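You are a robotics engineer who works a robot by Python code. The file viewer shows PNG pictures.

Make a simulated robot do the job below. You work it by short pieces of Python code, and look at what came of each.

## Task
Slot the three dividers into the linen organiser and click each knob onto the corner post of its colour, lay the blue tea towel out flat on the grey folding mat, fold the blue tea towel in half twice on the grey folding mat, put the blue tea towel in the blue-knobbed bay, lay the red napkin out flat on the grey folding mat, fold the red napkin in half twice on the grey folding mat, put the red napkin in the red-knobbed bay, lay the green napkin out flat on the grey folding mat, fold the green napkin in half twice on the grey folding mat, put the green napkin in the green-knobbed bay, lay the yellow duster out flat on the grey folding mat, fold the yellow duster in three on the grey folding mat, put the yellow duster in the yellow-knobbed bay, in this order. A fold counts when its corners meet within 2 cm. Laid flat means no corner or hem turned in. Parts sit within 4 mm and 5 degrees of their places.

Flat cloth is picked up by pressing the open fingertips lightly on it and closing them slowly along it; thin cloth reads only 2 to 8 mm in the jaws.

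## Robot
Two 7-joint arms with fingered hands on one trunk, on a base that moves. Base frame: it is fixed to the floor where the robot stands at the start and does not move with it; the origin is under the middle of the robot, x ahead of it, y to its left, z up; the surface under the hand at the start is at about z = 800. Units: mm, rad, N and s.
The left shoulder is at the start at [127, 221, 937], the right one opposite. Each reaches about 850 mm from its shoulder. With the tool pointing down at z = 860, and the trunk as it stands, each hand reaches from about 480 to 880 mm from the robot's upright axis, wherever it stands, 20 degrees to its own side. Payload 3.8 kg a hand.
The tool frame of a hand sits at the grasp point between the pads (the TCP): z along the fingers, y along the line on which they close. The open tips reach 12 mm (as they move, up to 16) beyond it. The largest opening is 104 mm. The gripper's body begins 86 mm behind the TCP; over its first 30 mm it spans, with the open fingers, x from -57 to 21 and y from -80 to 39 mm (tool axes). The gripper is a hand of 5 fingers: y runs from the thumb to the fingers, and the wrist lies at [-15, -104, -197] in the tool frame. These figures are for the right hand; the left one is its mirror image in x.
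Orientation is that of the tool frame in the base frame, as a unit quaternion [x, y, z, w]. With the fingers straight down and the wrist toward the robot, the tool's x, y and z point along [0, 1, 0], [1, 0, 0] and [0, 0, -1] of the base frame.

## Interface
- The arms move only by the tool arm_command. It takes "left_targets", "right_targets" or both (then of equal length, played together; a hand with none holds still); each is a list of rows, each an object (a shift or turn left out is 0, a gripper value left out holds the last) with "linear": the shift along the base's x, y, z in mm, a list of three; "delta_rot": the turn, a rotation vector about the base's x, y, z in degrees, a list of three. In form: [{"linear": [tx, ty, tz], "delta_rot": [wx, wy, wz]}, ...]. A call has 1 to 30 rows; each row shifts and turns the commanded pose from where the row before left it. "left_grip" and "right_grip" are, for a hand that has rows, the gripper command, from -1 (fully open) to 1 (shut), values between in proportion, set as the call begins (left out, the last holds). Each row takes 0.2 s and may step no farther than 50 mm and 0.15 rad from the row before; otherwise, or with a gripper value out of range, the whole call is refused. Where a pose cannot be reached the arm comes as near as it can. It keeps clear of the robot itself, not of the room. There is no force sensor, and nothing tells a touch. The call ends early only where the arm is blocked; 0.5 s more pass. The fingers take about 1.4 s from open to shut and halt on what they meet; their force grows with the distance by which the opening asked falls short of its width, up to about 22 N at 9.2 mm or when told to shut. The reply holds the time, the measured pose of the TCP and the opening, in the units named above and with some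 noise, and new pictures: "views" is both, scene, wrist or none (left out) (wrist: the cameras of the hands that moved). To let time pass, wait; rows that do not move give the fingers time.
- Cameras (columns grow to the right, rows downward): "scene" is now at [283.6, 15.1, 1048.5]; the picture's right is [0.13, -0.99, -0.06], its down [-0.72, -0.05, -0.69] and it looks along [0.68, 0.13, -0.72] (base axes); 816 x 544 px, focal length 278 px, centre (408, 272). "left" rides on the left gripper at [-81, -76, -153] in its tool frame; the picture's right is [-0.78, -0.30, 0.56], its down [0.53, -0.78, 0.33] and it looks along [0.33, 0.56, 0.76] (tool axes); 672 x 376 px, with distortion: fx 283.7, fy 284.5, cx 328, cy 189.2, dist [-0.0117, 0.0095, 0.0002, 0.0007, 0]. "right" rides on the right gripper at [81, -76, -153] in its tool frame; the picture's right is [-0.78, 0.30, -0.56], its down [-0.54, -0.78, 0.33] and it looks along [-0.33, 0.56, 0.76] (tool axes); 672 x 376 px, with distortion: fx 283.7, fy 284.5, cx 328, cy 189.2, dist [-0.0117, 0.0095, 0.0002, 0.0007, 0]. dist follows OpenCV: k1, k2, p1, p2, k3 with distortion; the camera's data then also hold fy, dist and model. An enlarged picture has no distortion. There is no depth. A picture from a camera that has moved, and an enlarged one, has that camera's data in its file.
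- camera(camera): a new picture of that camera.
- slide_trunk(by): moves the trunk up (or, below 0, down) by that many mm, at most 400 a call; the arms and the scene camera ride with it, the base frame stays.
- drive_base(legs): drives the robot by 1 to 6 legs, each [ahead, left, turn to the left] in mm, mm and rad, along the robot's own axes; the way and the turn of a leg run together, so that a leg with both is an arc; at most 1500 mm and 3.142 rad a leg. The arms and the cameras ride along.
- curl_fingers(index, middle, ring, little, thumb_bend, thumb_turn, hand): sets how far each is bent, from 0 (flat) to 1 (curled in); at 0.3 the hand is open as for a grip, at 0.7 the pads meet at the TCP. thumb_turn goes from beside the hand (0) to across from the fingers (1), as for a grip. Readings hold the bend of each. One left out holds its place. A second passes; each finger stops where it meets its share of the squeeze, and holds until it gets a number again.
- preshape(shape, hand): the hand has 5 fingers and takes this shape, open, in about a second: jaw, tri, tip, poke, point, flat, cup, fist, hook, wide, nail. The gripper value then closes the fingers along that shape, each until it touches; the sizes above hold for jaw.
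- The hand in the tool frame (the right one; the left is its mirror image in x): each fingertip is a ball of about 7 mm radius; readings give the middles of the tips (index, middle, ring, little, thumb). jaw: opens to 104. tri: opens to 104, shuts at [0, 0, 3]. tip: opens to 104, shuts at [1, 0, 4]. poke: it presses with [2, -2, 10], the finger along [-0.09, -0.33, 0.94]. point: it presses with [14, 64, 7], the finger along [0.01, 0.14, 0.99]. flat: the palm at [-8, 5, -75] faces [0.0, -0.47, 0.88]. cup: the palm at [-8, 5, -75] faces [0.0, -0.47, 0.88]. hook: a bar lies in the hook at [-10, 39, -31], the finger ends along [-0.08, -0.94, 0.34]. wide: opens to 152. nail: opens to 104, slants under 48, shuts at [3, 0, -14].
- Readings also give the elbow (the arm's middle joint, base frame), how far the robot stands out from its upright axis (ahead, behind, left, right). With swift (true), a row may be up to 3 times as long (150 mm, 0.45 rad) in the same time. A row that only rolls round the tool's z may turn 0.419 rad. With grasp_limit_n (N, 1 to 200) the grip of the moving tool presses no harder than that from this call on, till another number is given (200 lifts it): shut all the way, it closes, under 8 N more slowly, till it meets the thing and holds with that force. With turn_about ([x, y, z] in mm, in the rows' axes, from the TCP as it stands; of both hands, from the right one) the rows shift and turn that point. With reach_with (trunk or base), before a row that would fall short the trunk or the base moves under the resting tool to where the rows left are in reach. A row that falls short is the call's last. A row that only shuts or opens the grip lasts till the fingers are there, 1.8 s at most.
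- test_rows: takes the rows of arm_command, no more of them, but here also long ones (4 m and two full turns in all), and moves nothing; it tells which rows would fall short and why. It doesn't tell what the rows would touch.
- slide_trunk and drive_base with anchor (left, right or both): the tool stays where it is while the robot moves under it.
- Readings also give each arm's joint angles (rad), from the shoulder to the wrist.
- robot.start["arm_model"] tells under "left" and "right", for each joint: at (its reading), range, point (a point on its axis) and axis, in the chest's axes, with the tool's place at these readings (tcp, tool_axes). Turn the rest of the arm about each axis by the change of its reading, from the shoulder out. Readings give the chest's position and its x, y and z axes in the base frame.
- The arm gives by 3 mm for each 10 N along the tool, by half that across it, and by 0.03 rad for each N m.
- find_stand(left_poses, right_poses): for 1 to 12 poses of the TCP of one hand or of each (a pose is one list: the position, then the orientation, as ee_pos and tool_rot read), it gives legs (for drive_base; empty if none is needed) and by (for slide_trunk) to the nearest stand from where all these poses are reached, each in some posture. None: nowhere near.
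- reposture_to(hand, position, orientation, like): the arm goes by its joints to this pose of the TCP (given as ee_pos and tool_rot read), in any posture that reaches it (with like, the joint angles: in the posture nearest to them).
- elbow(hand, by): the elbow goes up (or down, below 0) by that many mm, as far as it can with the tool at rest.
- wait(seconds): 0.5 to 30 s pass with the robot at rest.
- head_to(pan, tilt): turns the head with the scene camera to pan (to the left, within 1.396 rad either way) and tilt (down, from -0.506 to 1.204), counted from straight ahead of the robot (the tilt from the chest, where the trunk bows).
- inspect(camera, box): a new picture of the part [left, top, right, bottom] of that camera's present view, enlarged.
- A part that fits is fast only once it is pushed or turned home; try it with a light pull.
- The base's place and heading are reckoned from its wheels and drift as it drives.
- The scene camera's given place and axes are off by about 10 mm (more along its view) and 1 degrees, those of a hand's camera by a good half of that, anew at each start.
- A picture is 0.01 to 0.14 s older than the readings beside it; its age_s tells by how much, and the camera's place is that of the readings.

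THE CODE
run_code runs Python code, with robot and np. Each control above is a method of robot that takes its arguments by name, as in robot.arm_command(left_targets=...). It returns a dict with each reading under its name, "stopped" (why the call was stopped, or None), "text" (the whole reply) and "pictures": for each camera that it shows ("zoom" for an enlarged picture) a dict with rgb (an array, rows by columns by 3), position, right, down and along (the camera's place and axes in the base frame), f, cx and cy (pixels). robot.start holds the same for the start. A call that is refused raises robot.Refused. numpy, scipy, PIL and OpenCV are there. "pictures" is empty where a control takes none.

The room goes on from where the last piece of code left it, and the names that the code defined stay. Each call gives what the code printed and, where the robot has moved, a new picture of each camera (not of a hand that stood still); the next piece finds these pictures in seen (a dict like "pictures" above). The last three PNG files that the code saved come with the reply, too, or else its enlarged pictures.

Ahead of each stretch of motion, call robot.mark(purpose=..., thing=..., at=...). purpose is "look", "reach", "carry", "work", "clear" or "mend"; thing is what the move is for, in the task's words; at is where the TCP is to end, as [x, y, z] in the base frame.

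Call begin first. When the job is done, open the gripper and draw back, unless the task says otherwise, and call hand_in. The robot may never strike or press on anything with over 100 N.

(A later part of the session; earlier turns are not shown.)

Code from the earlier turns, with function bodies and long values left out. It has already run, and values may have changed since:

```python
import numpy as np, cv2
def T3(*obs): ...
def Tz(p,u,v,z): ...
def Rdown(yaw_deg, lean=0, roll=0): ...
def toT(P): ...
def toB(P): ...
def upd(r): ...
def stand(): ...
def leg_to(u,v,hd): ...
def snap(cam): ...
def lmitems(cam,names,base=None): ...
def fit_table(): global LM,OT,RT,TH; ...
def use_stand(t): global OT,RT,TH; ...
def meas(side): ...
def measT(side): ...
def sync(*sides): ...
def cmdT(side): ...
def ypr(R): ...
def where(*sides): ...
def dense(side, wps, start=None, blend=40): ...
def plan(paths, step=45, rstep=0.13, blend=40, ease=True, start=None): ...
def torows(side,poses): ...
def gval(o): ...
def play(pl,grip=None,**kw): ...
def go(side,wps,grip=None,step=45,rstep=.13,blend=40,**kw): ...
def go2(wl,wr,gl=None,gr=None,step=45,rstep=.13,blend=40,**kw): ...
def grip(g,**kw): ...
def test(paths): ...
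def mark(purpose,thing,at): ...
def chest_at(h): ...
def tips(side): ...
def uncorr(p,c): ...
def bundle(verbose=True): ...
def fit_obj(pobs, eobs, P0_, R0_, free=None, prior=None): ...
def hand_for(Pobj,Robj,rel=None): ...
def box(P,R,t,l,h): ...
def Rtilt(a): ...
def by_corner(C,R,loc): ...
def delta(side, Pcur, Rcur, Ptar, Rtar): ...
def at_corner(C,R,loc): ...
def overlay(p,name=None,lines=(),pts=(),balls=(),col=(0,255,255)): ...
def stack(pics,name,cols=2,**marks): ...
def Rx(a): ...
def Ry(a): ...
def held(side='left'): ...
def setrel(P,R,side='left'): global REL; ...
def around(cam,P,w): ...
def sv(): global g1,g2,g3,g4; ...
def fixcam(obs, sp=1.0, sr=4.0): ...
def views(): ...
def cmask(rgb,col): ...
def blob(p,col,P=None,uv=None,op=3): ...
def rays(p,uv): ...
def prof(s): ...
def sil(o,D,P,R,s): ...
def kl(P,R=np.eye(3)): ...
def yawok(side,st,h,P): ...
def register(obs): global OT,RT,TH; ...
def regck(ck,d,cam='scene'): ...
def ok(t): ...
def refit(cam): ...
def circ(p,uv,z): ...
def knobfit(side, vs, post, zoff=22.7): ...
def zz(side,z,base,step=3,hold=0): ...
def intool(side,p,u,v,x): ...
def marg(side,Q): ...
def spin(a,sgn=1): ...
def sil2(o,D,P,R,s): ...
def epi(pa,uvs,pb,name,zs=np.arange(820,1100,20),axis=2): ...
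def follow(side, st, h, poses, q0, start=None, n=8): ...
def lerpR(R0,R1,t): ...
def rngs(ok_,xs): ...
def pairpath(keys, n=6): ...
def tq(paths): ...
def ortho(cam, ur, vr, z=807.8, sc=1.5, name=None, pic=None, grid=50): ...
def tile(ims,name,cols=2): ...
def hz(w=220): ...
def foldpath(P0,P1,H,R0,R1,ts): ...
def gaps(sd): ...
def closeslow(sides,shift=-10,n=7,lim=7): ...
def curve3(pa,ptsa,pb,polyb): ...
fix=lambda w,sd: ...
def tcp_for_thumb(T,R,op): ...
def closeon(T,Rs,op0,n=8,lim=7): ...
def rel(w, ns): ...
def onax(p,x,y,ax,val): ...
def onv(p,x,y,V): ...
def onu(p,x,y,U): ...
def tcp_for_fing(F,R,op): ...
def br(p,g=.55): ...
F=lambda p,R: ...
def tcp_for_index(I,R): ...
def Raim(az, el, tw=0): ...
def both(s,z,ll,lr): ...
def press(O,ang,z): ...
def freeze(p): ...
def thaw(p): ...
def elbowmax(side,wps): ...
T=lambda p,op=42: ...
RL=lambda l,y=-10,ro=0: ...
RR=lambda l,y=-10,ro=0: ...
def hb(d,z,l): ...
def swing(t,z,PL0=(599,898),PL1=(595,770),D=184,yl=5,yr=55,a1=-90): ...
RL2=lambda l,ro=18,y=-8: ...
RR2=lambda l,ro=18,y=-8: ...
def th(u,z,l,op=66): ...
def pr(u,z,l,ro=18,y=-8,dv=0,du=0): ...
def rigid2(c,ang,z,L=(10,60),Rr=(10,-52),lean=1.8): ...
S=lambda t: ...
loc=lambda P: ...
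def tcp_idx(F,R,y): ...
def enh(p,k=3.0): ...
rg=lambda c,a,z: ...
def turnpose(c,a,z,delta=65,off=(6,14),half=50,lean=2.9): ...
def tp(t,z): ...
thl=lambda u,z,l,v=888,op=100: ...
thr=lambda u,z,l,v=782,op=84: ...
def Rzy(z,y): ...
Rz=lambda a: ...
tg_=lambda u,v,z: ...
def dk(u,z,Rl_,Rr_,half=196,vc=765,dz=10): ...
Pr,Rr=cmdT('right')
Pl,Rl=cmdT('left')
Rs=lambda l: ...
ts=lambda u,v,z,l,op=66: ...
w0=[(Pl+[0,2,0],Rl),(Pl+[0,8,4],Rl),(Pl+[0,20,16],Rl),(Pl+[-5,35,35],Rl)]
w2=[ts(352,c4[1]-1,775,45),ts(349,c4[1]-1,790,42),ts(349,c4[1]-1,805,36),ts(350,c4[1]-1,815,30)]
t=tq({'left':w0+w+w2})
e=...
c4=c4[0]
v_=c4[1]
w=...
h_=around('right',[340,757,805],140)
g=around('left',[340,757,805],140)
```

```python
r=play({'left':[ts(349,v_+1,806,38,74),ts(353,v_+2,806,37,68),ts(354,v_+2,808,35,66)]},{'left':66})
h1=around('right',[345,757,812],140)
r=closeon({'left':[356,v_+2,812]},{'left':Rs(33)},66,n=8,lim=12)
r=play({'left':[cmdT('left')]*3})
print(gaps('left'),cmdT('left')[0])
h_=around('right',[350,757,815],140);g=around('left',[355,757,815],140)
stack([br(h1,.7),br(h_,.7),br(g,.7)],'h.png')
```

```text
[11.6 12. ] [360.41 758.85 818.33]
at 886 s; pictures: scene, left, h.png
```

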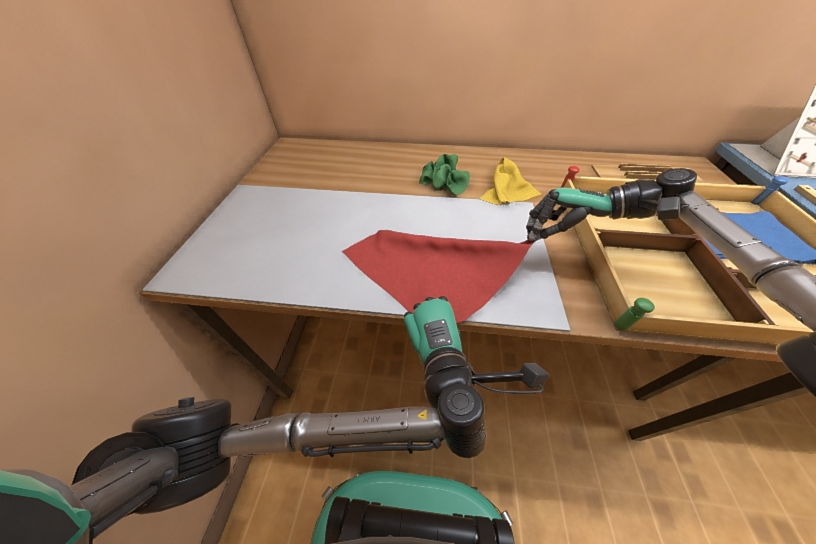

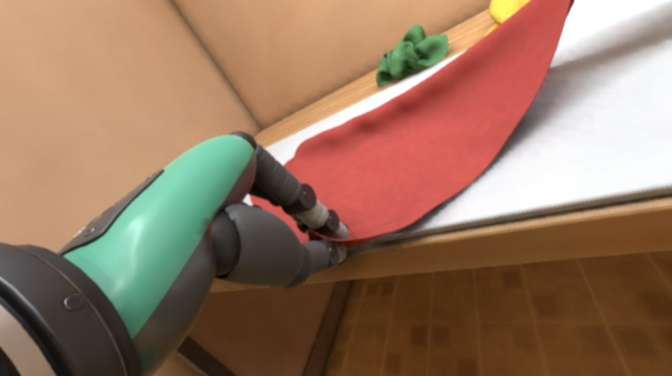

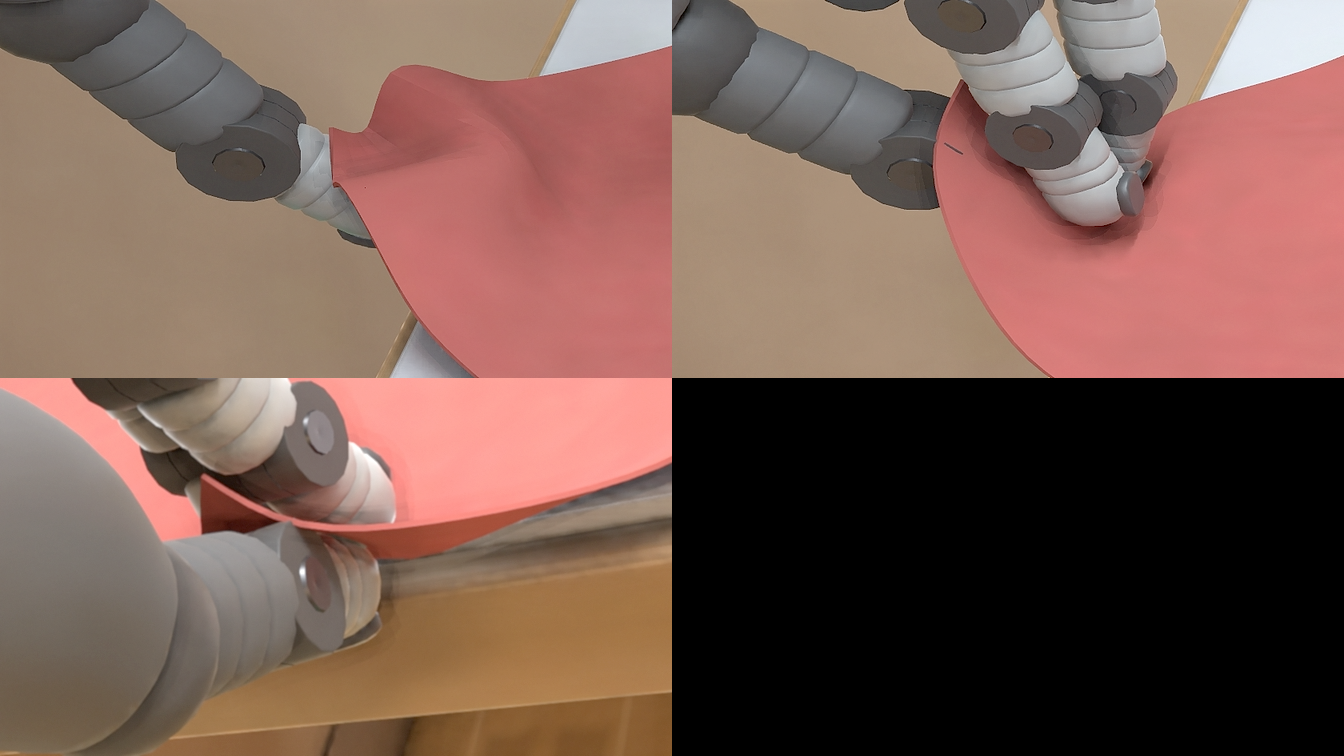

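```python
RLc=Rdown(0,0,-35);RRc=Rdown(0,0,38)
keys=[([410,790,900],Rdown(15,25,-15),[545,590,950],Rdown(45,20,28)),([540,880,1080],Rdown(5,10,-28),[590,630,1090],Rdown(15,8,35)),([620,915,1175],RLc,[620,645,1175],RRc)]
wl,wr=pairpath(keys,n=3);t=tq({'left':wl,'right':wr});print(t,[round(np.linalg.norm(np.array(k[0])-k[2])) for k in keys])
if t.startswith('every'):
    mark('work','red napkin',keys[-1][0])
    r=go2(wl,wr,step=28,blend=25)
    r=upd(robot.wait(seconds=1.0))
    print(gaps('left'),gaps('right'))
    e=around('scene',[620,780,1020],480);stack([br(e,.55)],'s.png',cols=1)
    stack([br(p,.6) for p in hz(160)],'h.png')
```

```text
every row is in reach [246, 255, 270]
[12.7 14.8] [10.6 10.5]
at 892 s; pictures: scene, right, left, s.png, h.png
```

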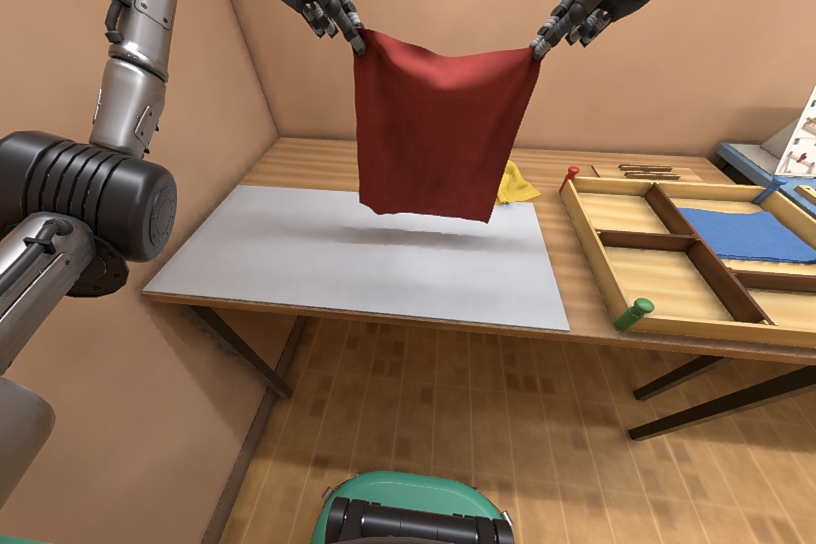

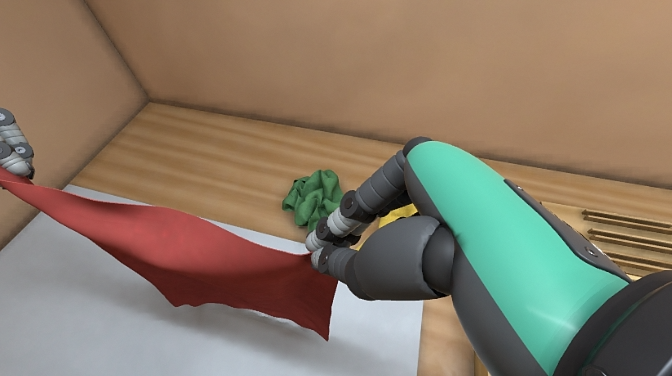

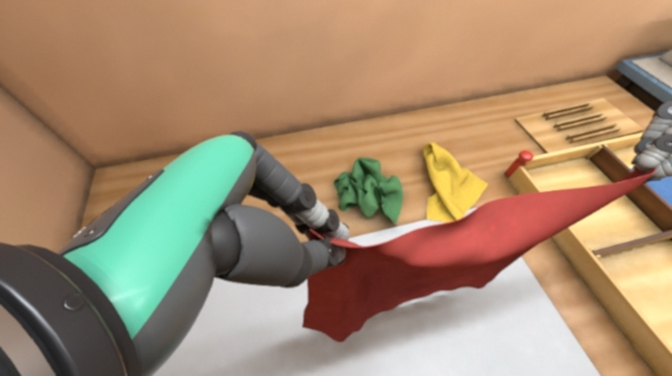

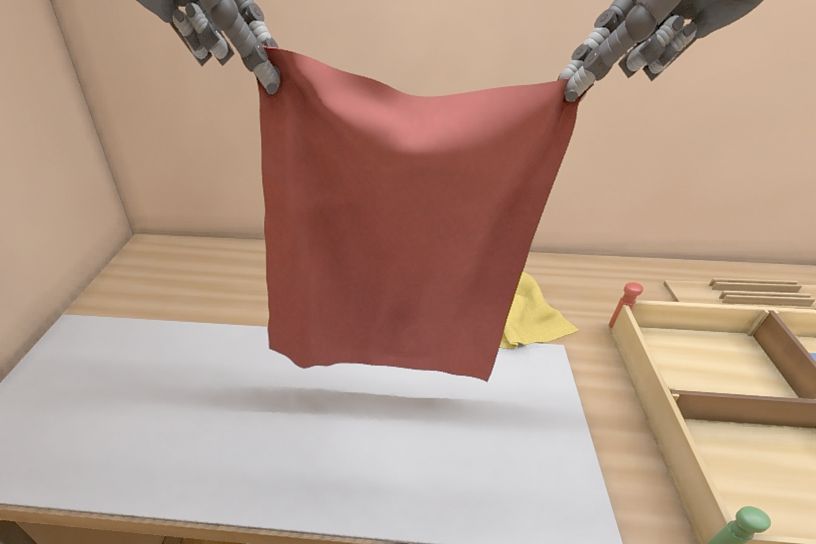

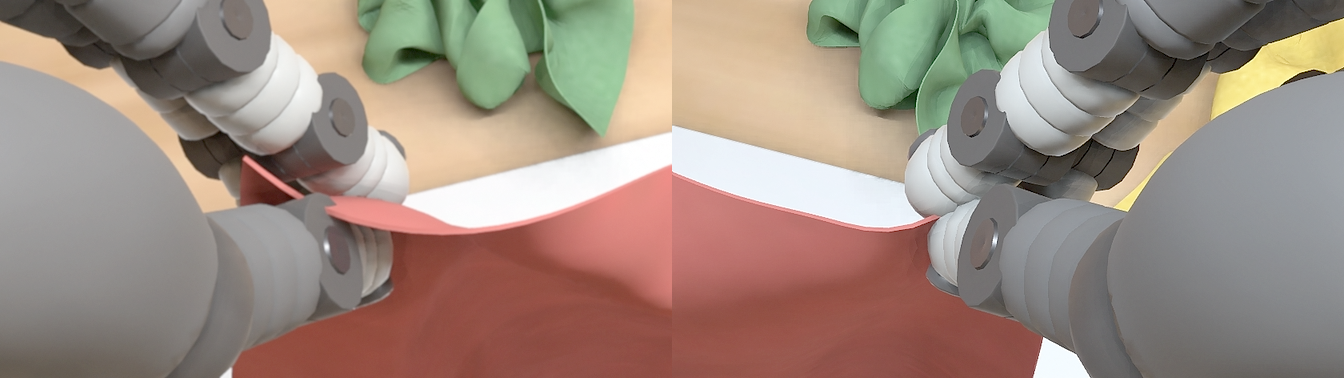

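```python
gl_,gr_=hz(160)
def intool(side,pic,x,y,yy=0):
    P,R=measT(side);A=Tz(pic,x,y,1000);C=toT(np.array(pic['position']));d=A-C
    if d@(P-C)<0:d=-d
    n=R[:,1];s=((P-C)@n+yy)/(d@n);return np.round(R.T@(C+s*d-P),1)
print([intool('left',gl_,245,158,yy) for yy in (0,4,8)],intool('left',gl_,330,208,-2),intool('right',gr_,935-672,217,-1))
def lk(u,z,l,ro=32,vc=805,half=145,dl=10): return ([u+dl*(l>0)*0,vc+half,z],Rdown(0,l,-ro),[u,vc-half,z],Rdown(0,l,ro))
keys=[lk(715,1135,25),lk(620,1035,25),lk(490,915,25),lk(415,860,25),lk(375,835,25)]
wl,wr=pairpath(keys,n=1);print(tq({'left':wl,'right':wr}))
```

```text
[array([ -4.7,  -0. , -27.7]), array([ -0.7,   4. , -21. ]), array([  3.2,   8. , -14.4])] [-3.2 -2.  -5. ] [ 3.3 -1.  11.9]
every row is in reach
at 892 s; pictures: scene, 2630_zoom.png, 2632_zoom.png
```

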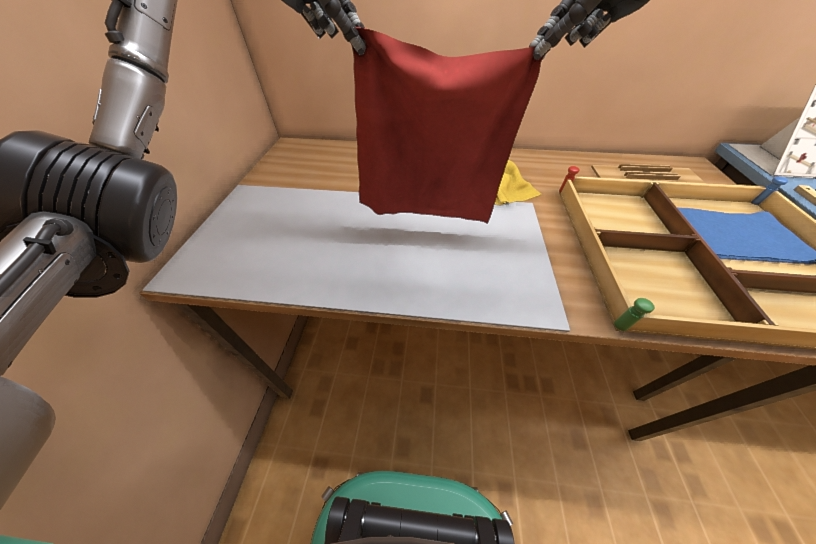

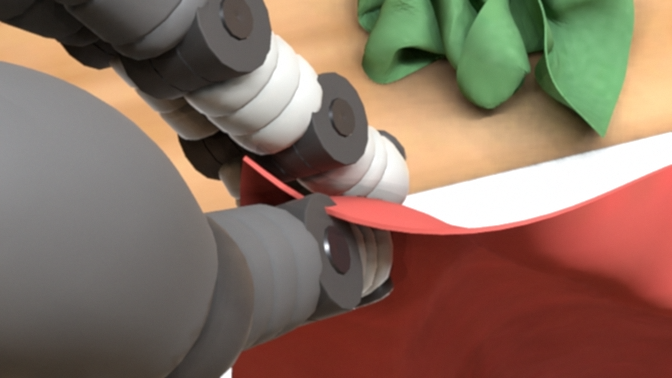

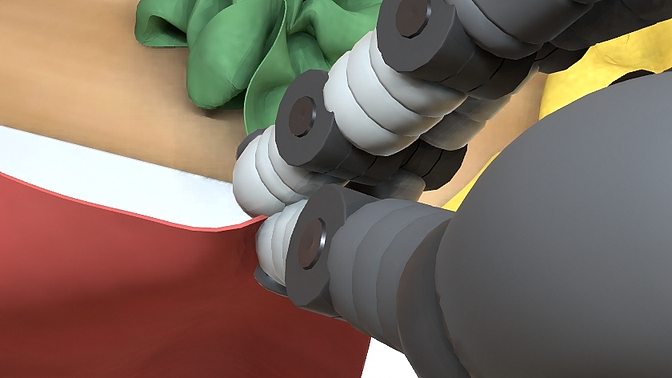

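```python
def lk(u,z,l,ro=32,vl_=948,vr_=652,du=0,dz=0): return ([u+du,vl_,z-dz],Rdown(0,l,-ro),[u,vr_,z],Rdown(0,l,ro))
keys=[lk(695,1140,22,dz=15),lk(610,1045,25,dz=12,du=8),lk(480,925,25,dz=10,du=10),lk(400,862,25,dz=6,du=13),lk(356,835,25,du=15)]
wl,wr=pairpath(keys,n=1);t=tq({'left':wl,'right':wr});print(t)
if t.startswith('every'):
    mark('work','red napkin',keys[-1][0])
    r=go2(wl,wr,step=26,blend=30)
    print(gaps('left'),gaps('right'))
    im,raw,f_=ortho('scene',(320,740),(600,1020),name='o.png',sc=1.7)
```

```text
every row is in reach
[12.7 13.9] [10.6 11.4]
at 897 s; pictures: scene, right, left, o.png
```

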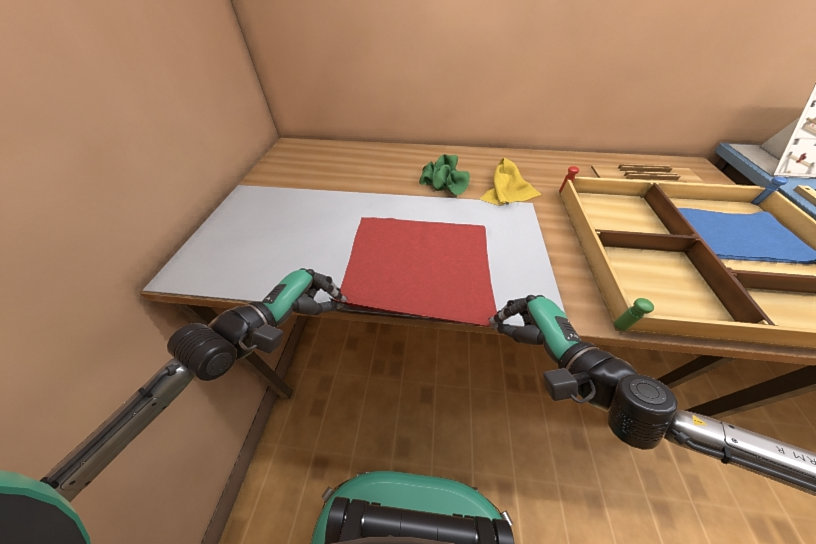

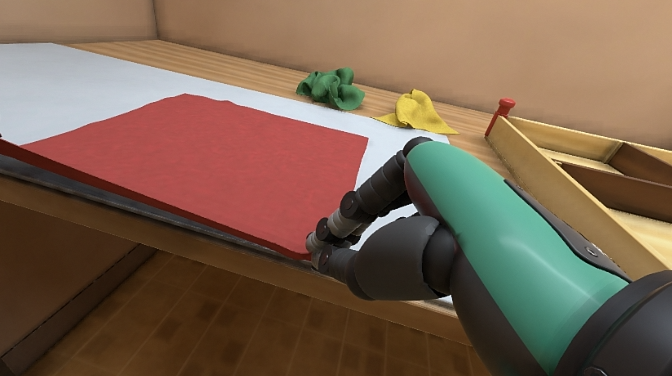

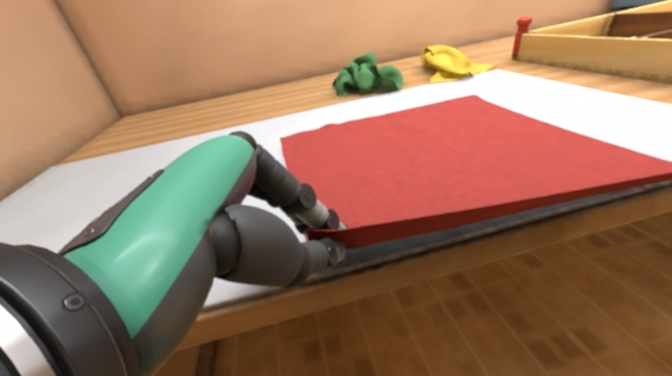

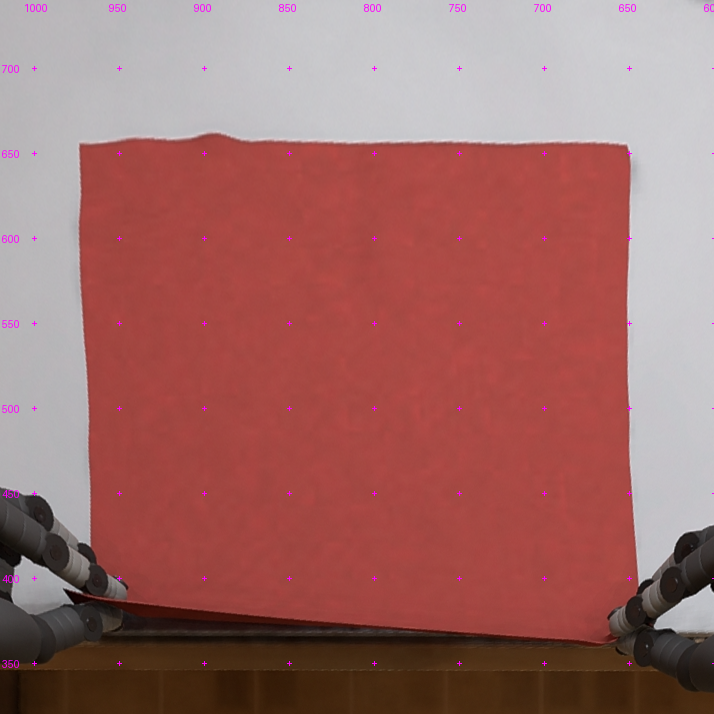

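```python
def fk(ul,zl,ur,zr,l,dv=0,ro=30): return ([ul,948+dv,zl],Rdown(0,l,-ro),[ur,653+dv,zr],Rdown(0,l,ro))
keys=[fk(400,868,388,872,24,1),fk(450,915,445,925,17,3),fk(500,945,502,958,8,5),fk(540,930,547,942,2,7)]
keys2=[fk(570,910,582,918,-1,7),fk(600,872,617,876,-4,7),fk(622,843,642,844,-5,7),fk(631,826,652,826,-5,7)]
wl,wr=pairpath(keys+keys2,n=1);t=tq({'left':wl,'right':wr});print(t)
if t.startswith('every'):
    mark('work','red napkin',keys2[-1][0])
    r=go2(wl[:4],wr[:4],step=22,blend=25)
    print(gaps('left'),gaps('right'))
    g=around('left',[655,650,808],200);h_=around('right',[655,973,808],200);stack([g,h_],'h.png')
    im,raw,f_=ortho('scene',(420,760),(600,1020),name='o.png',sc=1.7)
```

```text
every row is in reach
[12.7 13.9] [11.6  9.6]
at 900 s; pictures: scene, right, left, h.png, o.png
```

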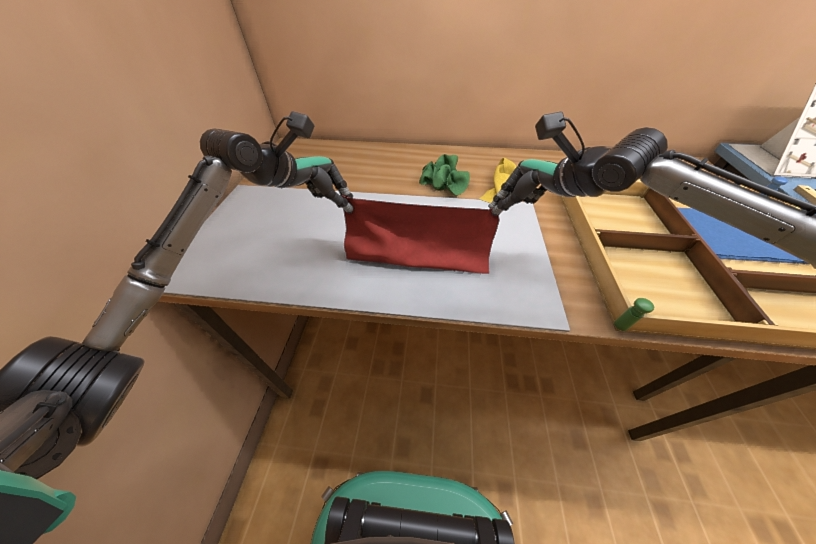

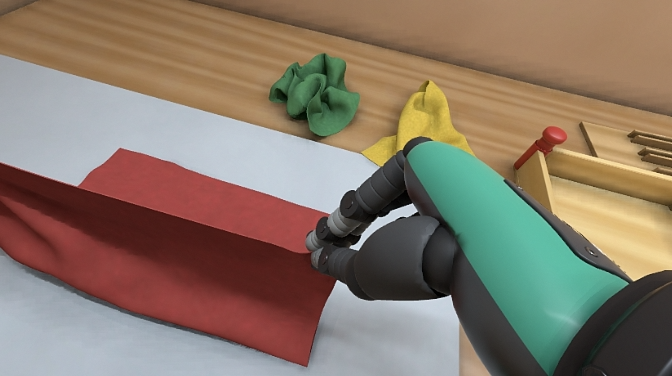

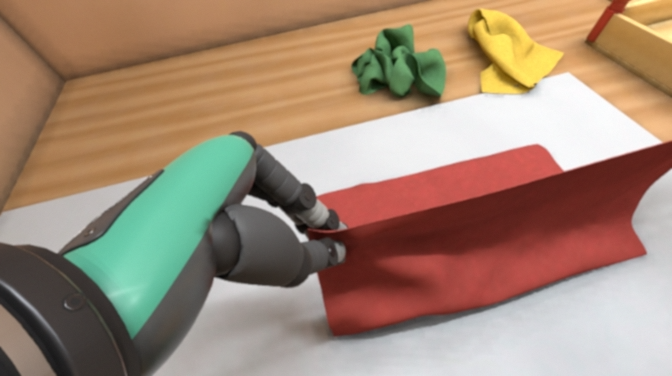

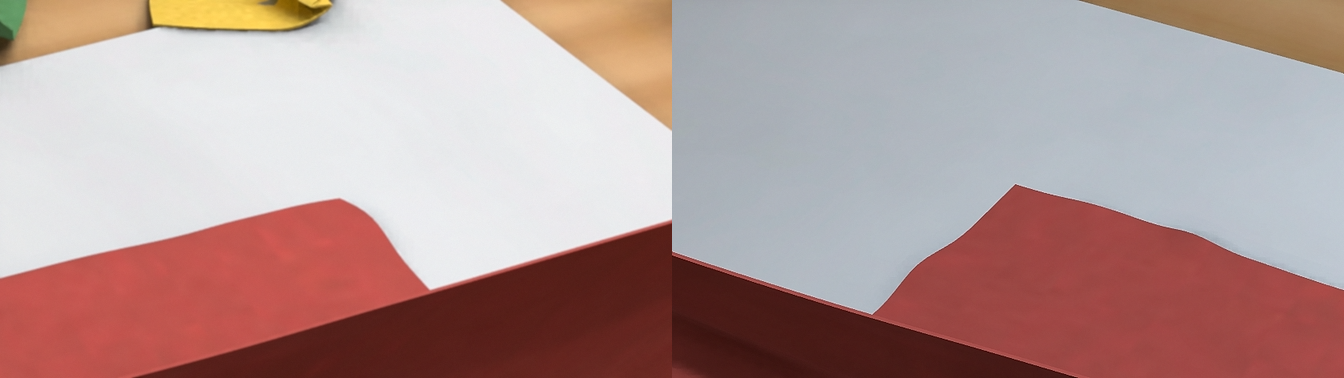

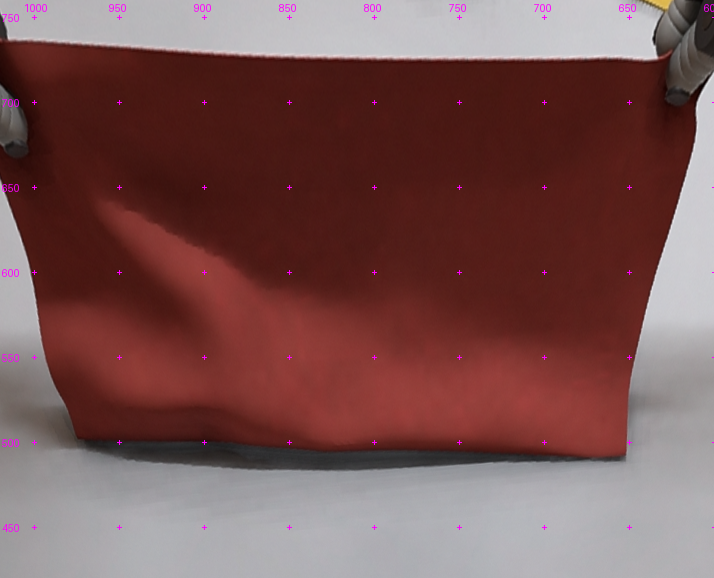

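```python
print(Tz(g,340,199,807),Tz(h_,1016-672,184,807))
keys2=[fk(570,910,582,918,-1,7),fk(600,872,617,876,-4,7),fk(622,843,642,844,-5,7),fk(631,827,652,827,-5,7)]
wl,wr=pairpath(keys2,n=1)
r=go2(wl,wr,step=18,blend=20)
print(gaps('left'),gaps('right'))
g=around('left',[650,680,815],220);h_=around('right',[650,945,815],220);g2,h2=hz(160);stack([g,h_,g2,h2],'h.png')
im,raw,f_=ortho('scene',(450,730),(600,1020),name='o.png',sc=1.9,z=809)
```

```text
[651.09 652.14 807.  ] [659.59 972.96 807.  ]
[12.7 15. ] [11.1  8.8]
at 902 s; pictures: scene, right, left, h.png, o.png
```

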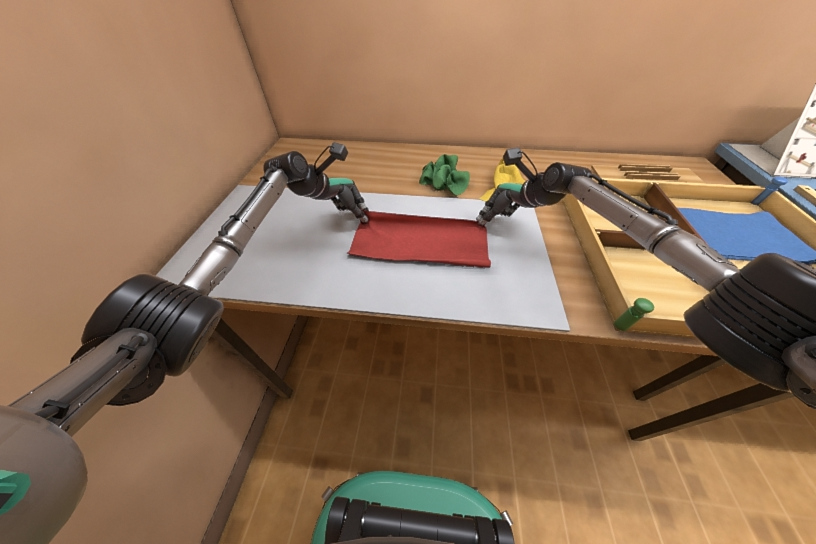

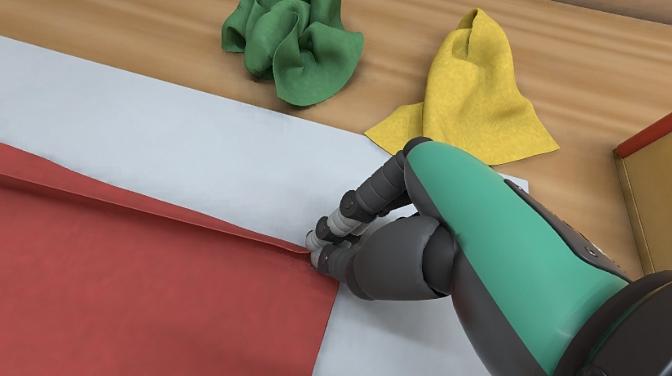

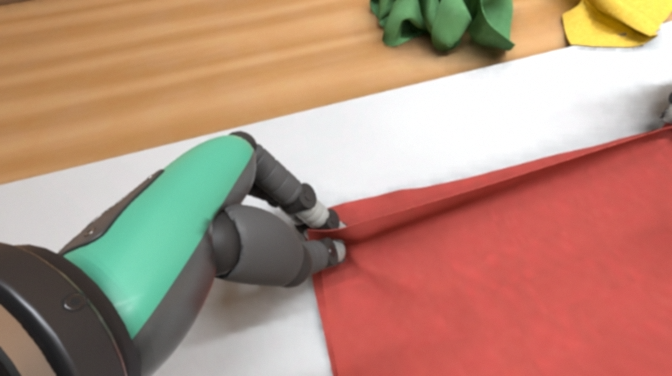

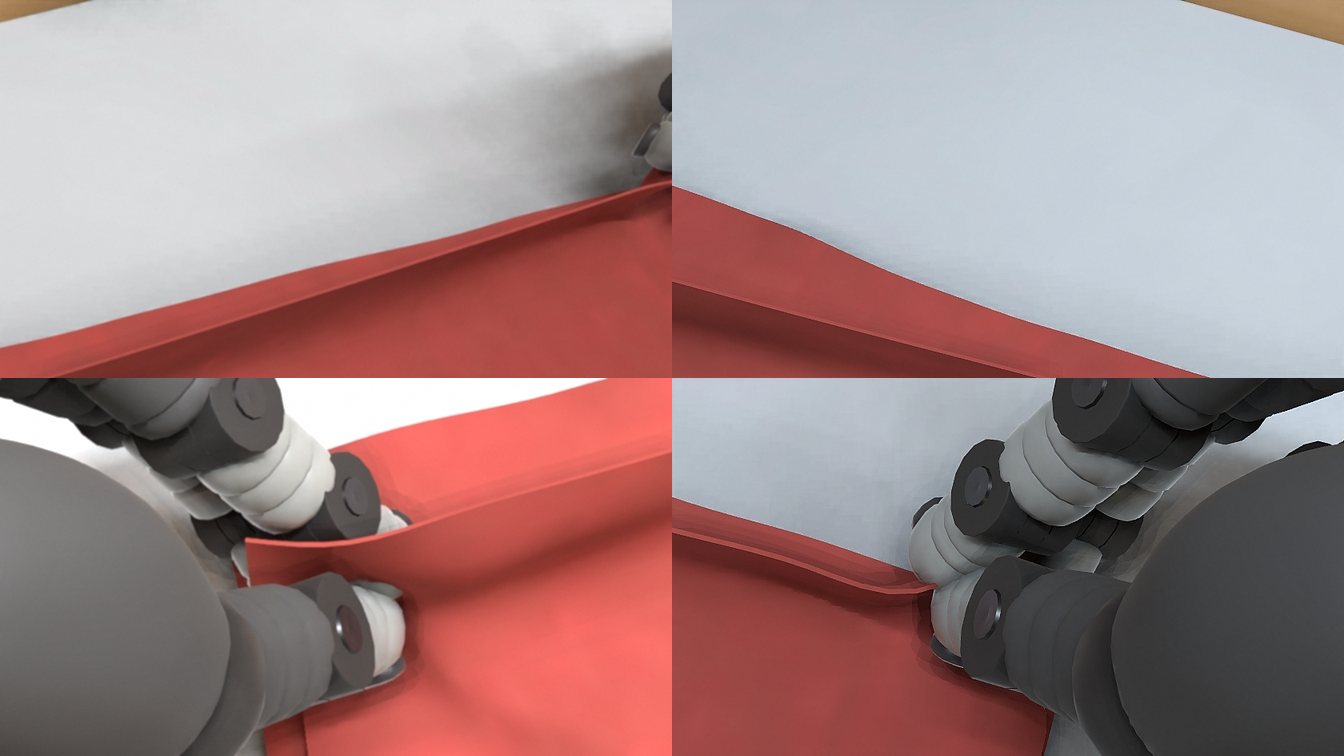

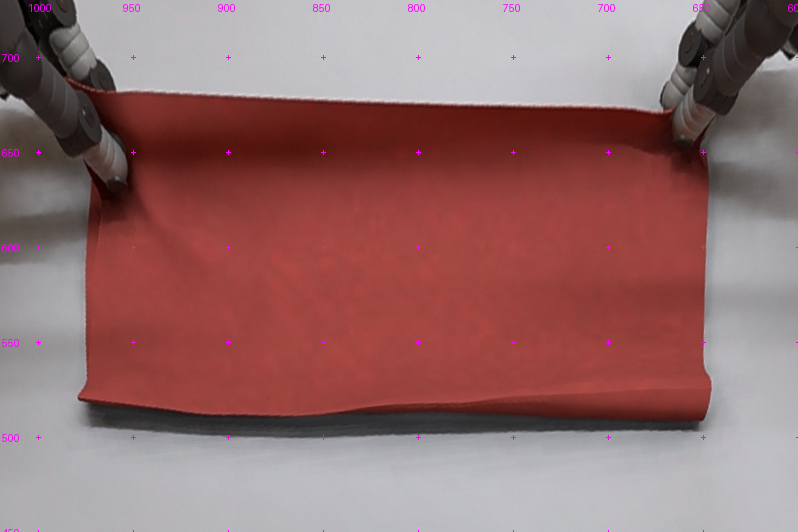

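```python
K=[fk(633,829,654,829,-4,7),fk(637,832,657,832,-2,7),fk(643,837,661,837,0,7),fk(650,845,665,845,2,7),fk(656,857,668,857,4,7),fk(656,872,665,872,6,7),fk(645,890,652,890,6,7)]
wl=[(np.array(k[0],float),k[1]) for k in K];wr=[(np.array(k[2],float),k[3]) for k in K]
t=tq({'left':wl,'right':wr});print(t)
if t.startswith('every'):
    mark('clear','red napkin',K[-1][0])
    r=play({'left':wl,'right':wr},{'left':44,'right':44},grasp_limit_n=200)
    g=around('left',[655,660,810],150);h_=around('right',[655,965,810],150);g2=around('left',[655,965,810],150);h2=around('right',[655,660,810],150);stack([enh(x,2) for x in (g,h_,g2,h2)],'h.png')
    im,raw,f_=ortho('scene',(450,730),(600,1020),name='o.png',sc=1.9,z=809)
```

```text
every row is in reach
at 904 s; pictures: scene, right, left, h.png, o.png
```

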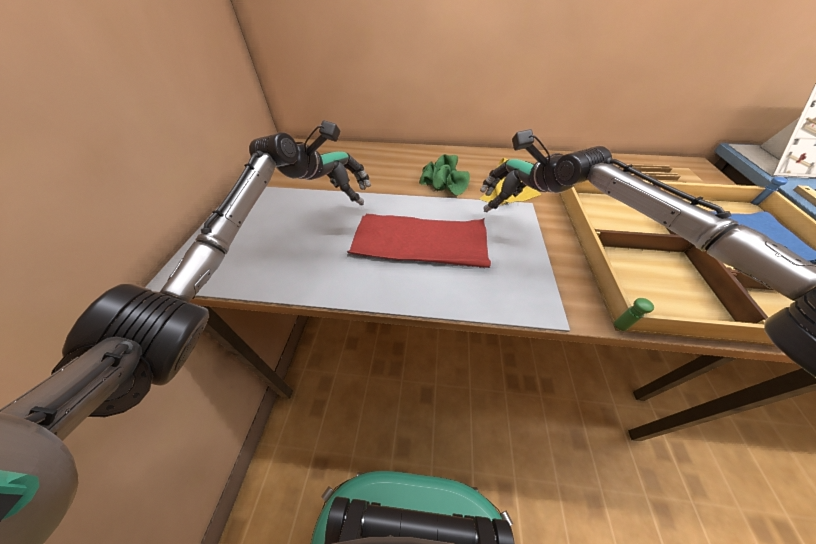

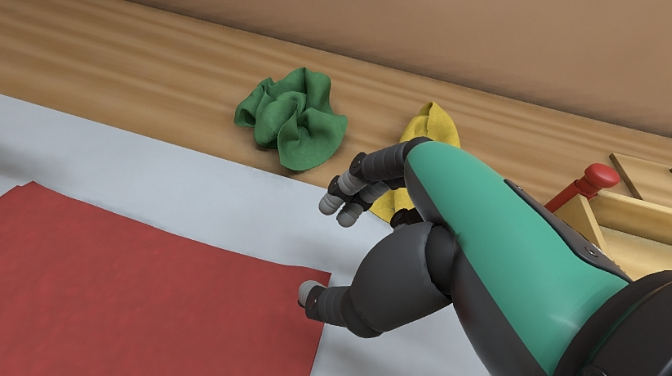

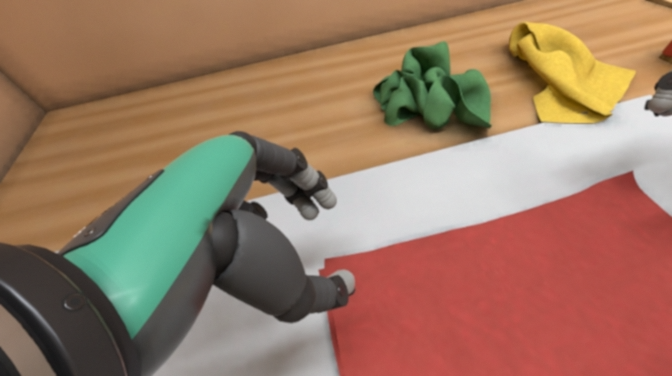

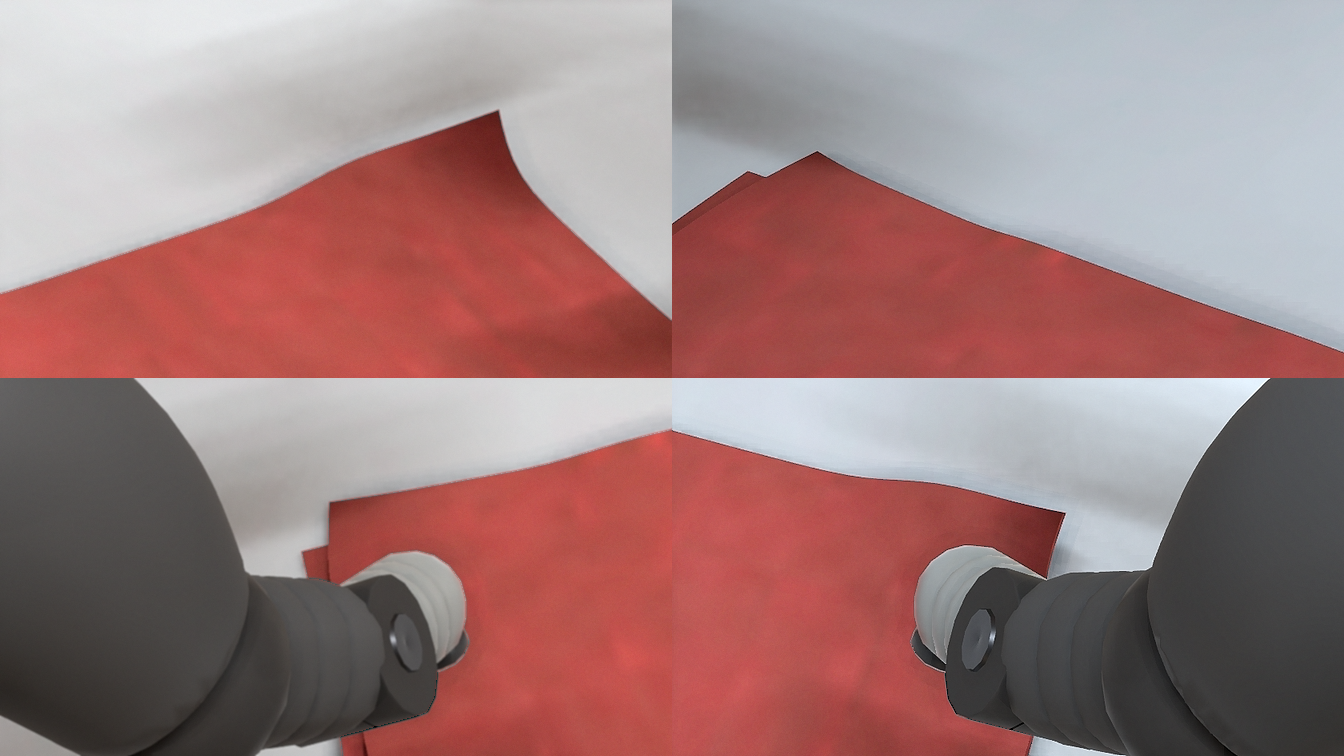

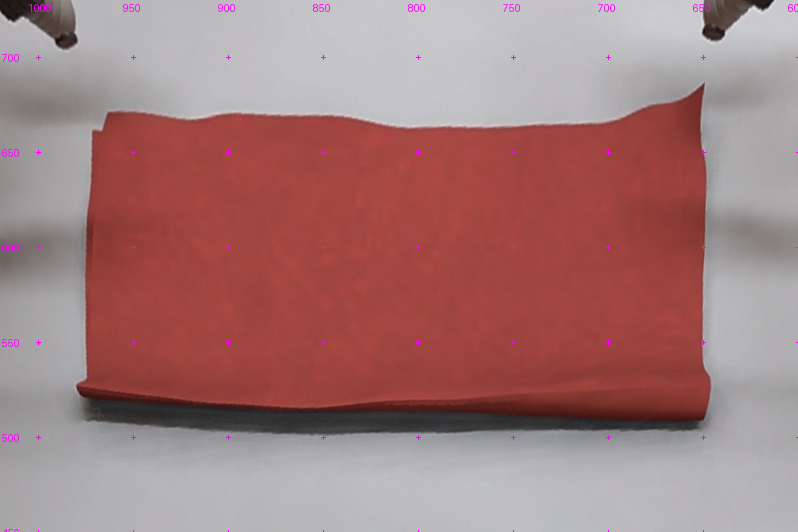

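```python
e=around('scene',[660,655,815],80);e2_=around('scene',[660,965,810],80)
stack([e,e2_],'s.png')
print('R upper',T3((g,498,110),(h2,1065-672,514-378)))
print('L upper',T3((h_,818-672,152),(g2,330,502-378)),'L lower',T3((h_,748-672,172),(g2,302,551-378)))
stack([enh(around('right',[640,650,810],90),2),enh(around('left',[510,970,815],160),2)],'h.png')
```

```text
R upper (array([664.12, 652.77, 823.19]), [0.9, 0.9])
L upper (array([670.53, 963.57, 806.69]), [0.4, 0.4]) L lower (array([661.61, 971.87, 806.28]), [0.5, 0.5])
at 904 s; pictures: s.png, h.png
```

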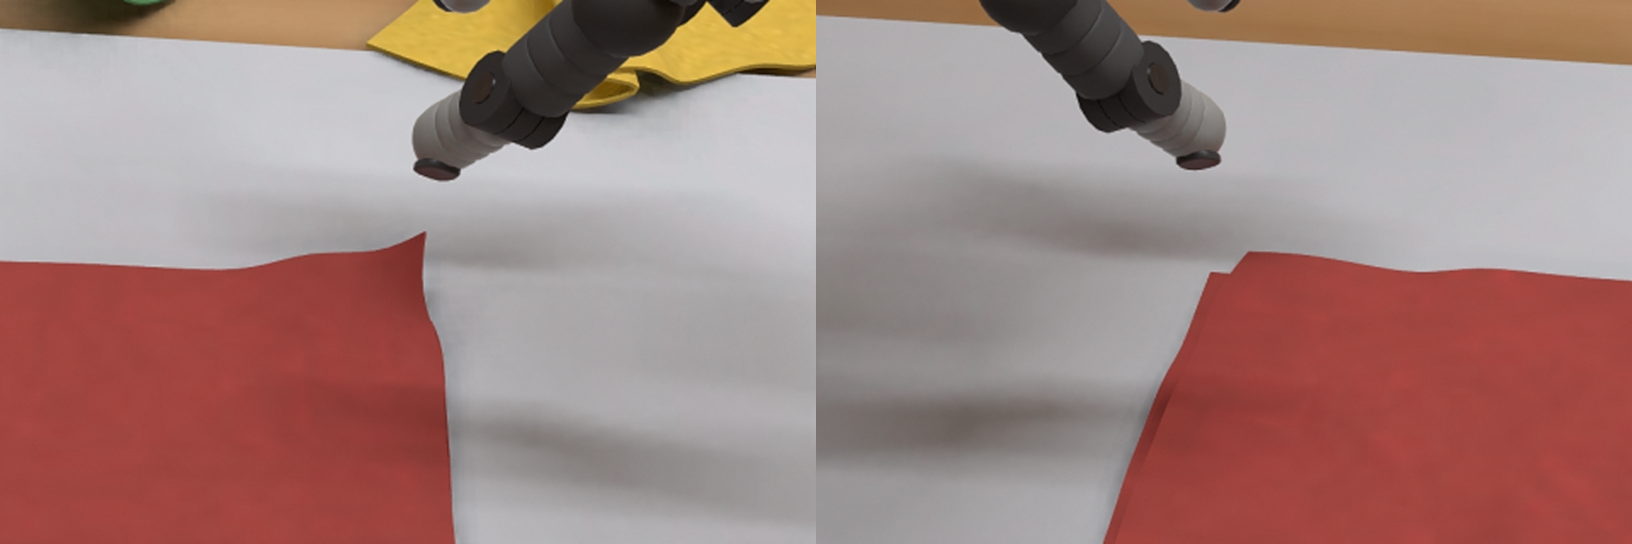

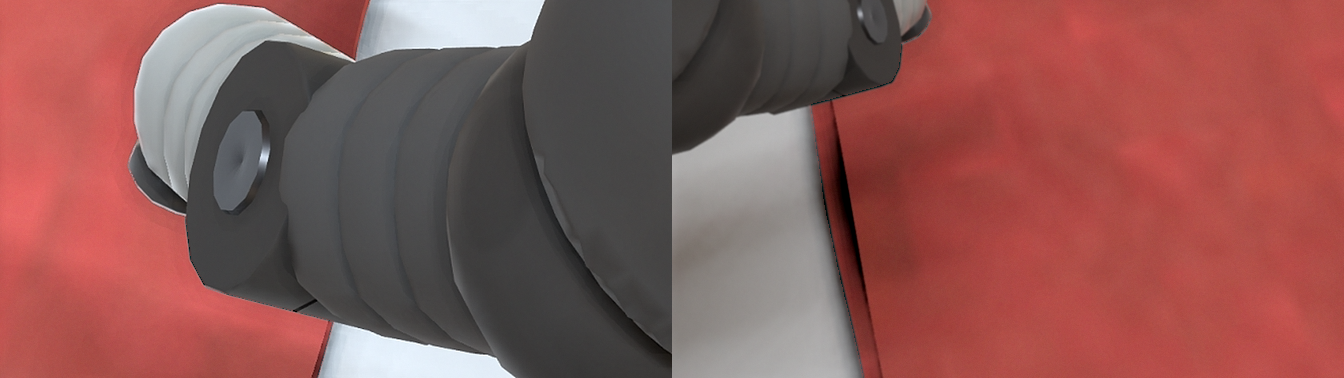

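```python
def sw(t,z,PL0=(592,898),PL1=(595,823),a1=-90,bump=18):
    (Pl,Rl),(Pr,Rr)=swing(t,z,PL0=PL0,PL1=PL1,a1=a1)
    d=np.array([bump*np.sin(np.pi*min(t,1)**2),0,0]);return (Pl+d,Rl),(Pr+d+[0,0,-.5],Rr)
K=[sw(0,860),sw(0,830)];K1=[sw(0,821),sw(0,816.8)];K2=[sw(t,816.8) for t in (.25,.5,.75,1)]
t=tq({'left':[k[0] for k in K+K1+K2],'right':[k[1] for k in K+K1+K2]});print(t)
if t.startswith('every'):
    mark('reach','red napkin',K1[-1][0][0])
    r=go2([k[0] for k in K],[k[1] for k in K],gl=56,gr=56,step=28,blend=20)
    r=play({'left':[k[0] for k in K1],'right':[k[1] for k in K1]})
    print(toT(tips('left'))[[0,1,4]],toT(tips('right'))[[0,1,4]])
    mark('work','red napkin',K2[-1][0][0])
    n=22;K2=[sw(S(t),816.8) for t in np.linspace(0,1,n+1)[1:]]
    r=play({'left':[k[0] for k in K2],'right':[k[1] for k in K2]})
    print(toT(tips('left'))[[0,1,4]],toT(tips('right'))[[0,1,4]])
    im,raw,f_=ortho('scene',(310,720),(680,980),name='o.png',sc=1.8,z=809)
```

```text
left hand would fall short: row 8 (row 8: the arm is stretched; short by 7.0 mm and 0.122 rad; the last pose is in reach with the trunk moved by -150.0 mm; with reach_wit
at 904 s; pictures: scene
```

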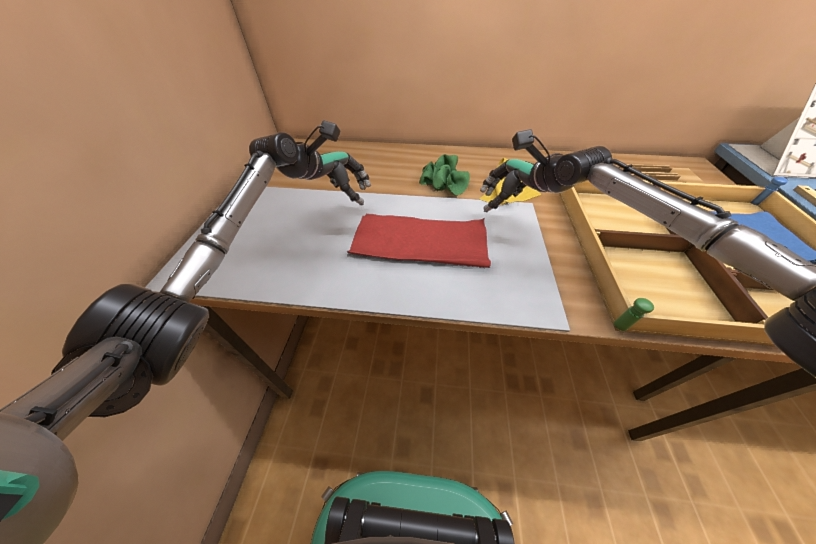

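```python
def sw(t,z,PL0=(592,896),PL1=(593,823),a1=-90,bump=18):
    (Pl,Rl),(Pr,Rr)=swing(t,z,PL0=PL0,PL1=PL1,a1=a1,yl=25,yr=58,D=182)
    d=np.array([bump*np.sin(np.pi*min(t,1)**2),0,0]);return (Pl+d,Rl),(Pr+d+[0,0,-.5],Rr)
K=[sw(0,860),sw(0,830)];K1=[sw(0,821),sw(0,816.8)];K2=[sw(t,816.8) for t in (.25,.5,.75,.9,1,1.05)]
t=tq({'left':[k[0] for k in K+K1+K2],'right':[k[1] for k in K+K1+K2]});print(t)
if t.startswith('every'):
    mark('reach','red napkin',K1[-1][0][0])
    r=go2([k[0] for k in K],[k[1] for k in K],gl=56,gr=56,step=28,blend=20)
    r=play({'left':[k[0] for k in K1],'right':[k[1] for k in K1]})
    print(toT(tips('left'))[[0,1,4]],toT(tips('right'))[[0,1,4]])
    mark('work','red napkin',K2[-2][0][0])
    n=22;K2=[sw(S(t),816.8) for t in np.linspace(0,1,n+1)[1:]]
    r=play({'left':[k[0] for k in K2],'right':[k[1] for k in K2]})
    print(toT(tips('left'))[[0,1,4]],toT(tips('right'))[[0,1,4]])
    im,raw,f_=ortho('scene',(310,720),(680,980),name='o.png',sc=1.8,z=809)
```

```text
every row is in reach
[[625.64 907.64 815.28]
 [616.95 924.09 815.28]
 [557.42 882.5  817.89]] [[603.6  748.77 814.91]
 [619.5  740.18 814.76]
 [573.01 685.95 816.33]]
[[600.18 789.01 814.21]
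 [616.65 797.65 814.34]
 [575.21 857.28 817.1 ]] [[445.53 811.59 815.11]
 [435.9  796.74 814.88]
 [380.37 843.44 817.93]]
at 913 s; pictures: scene, right, left, o.png
```

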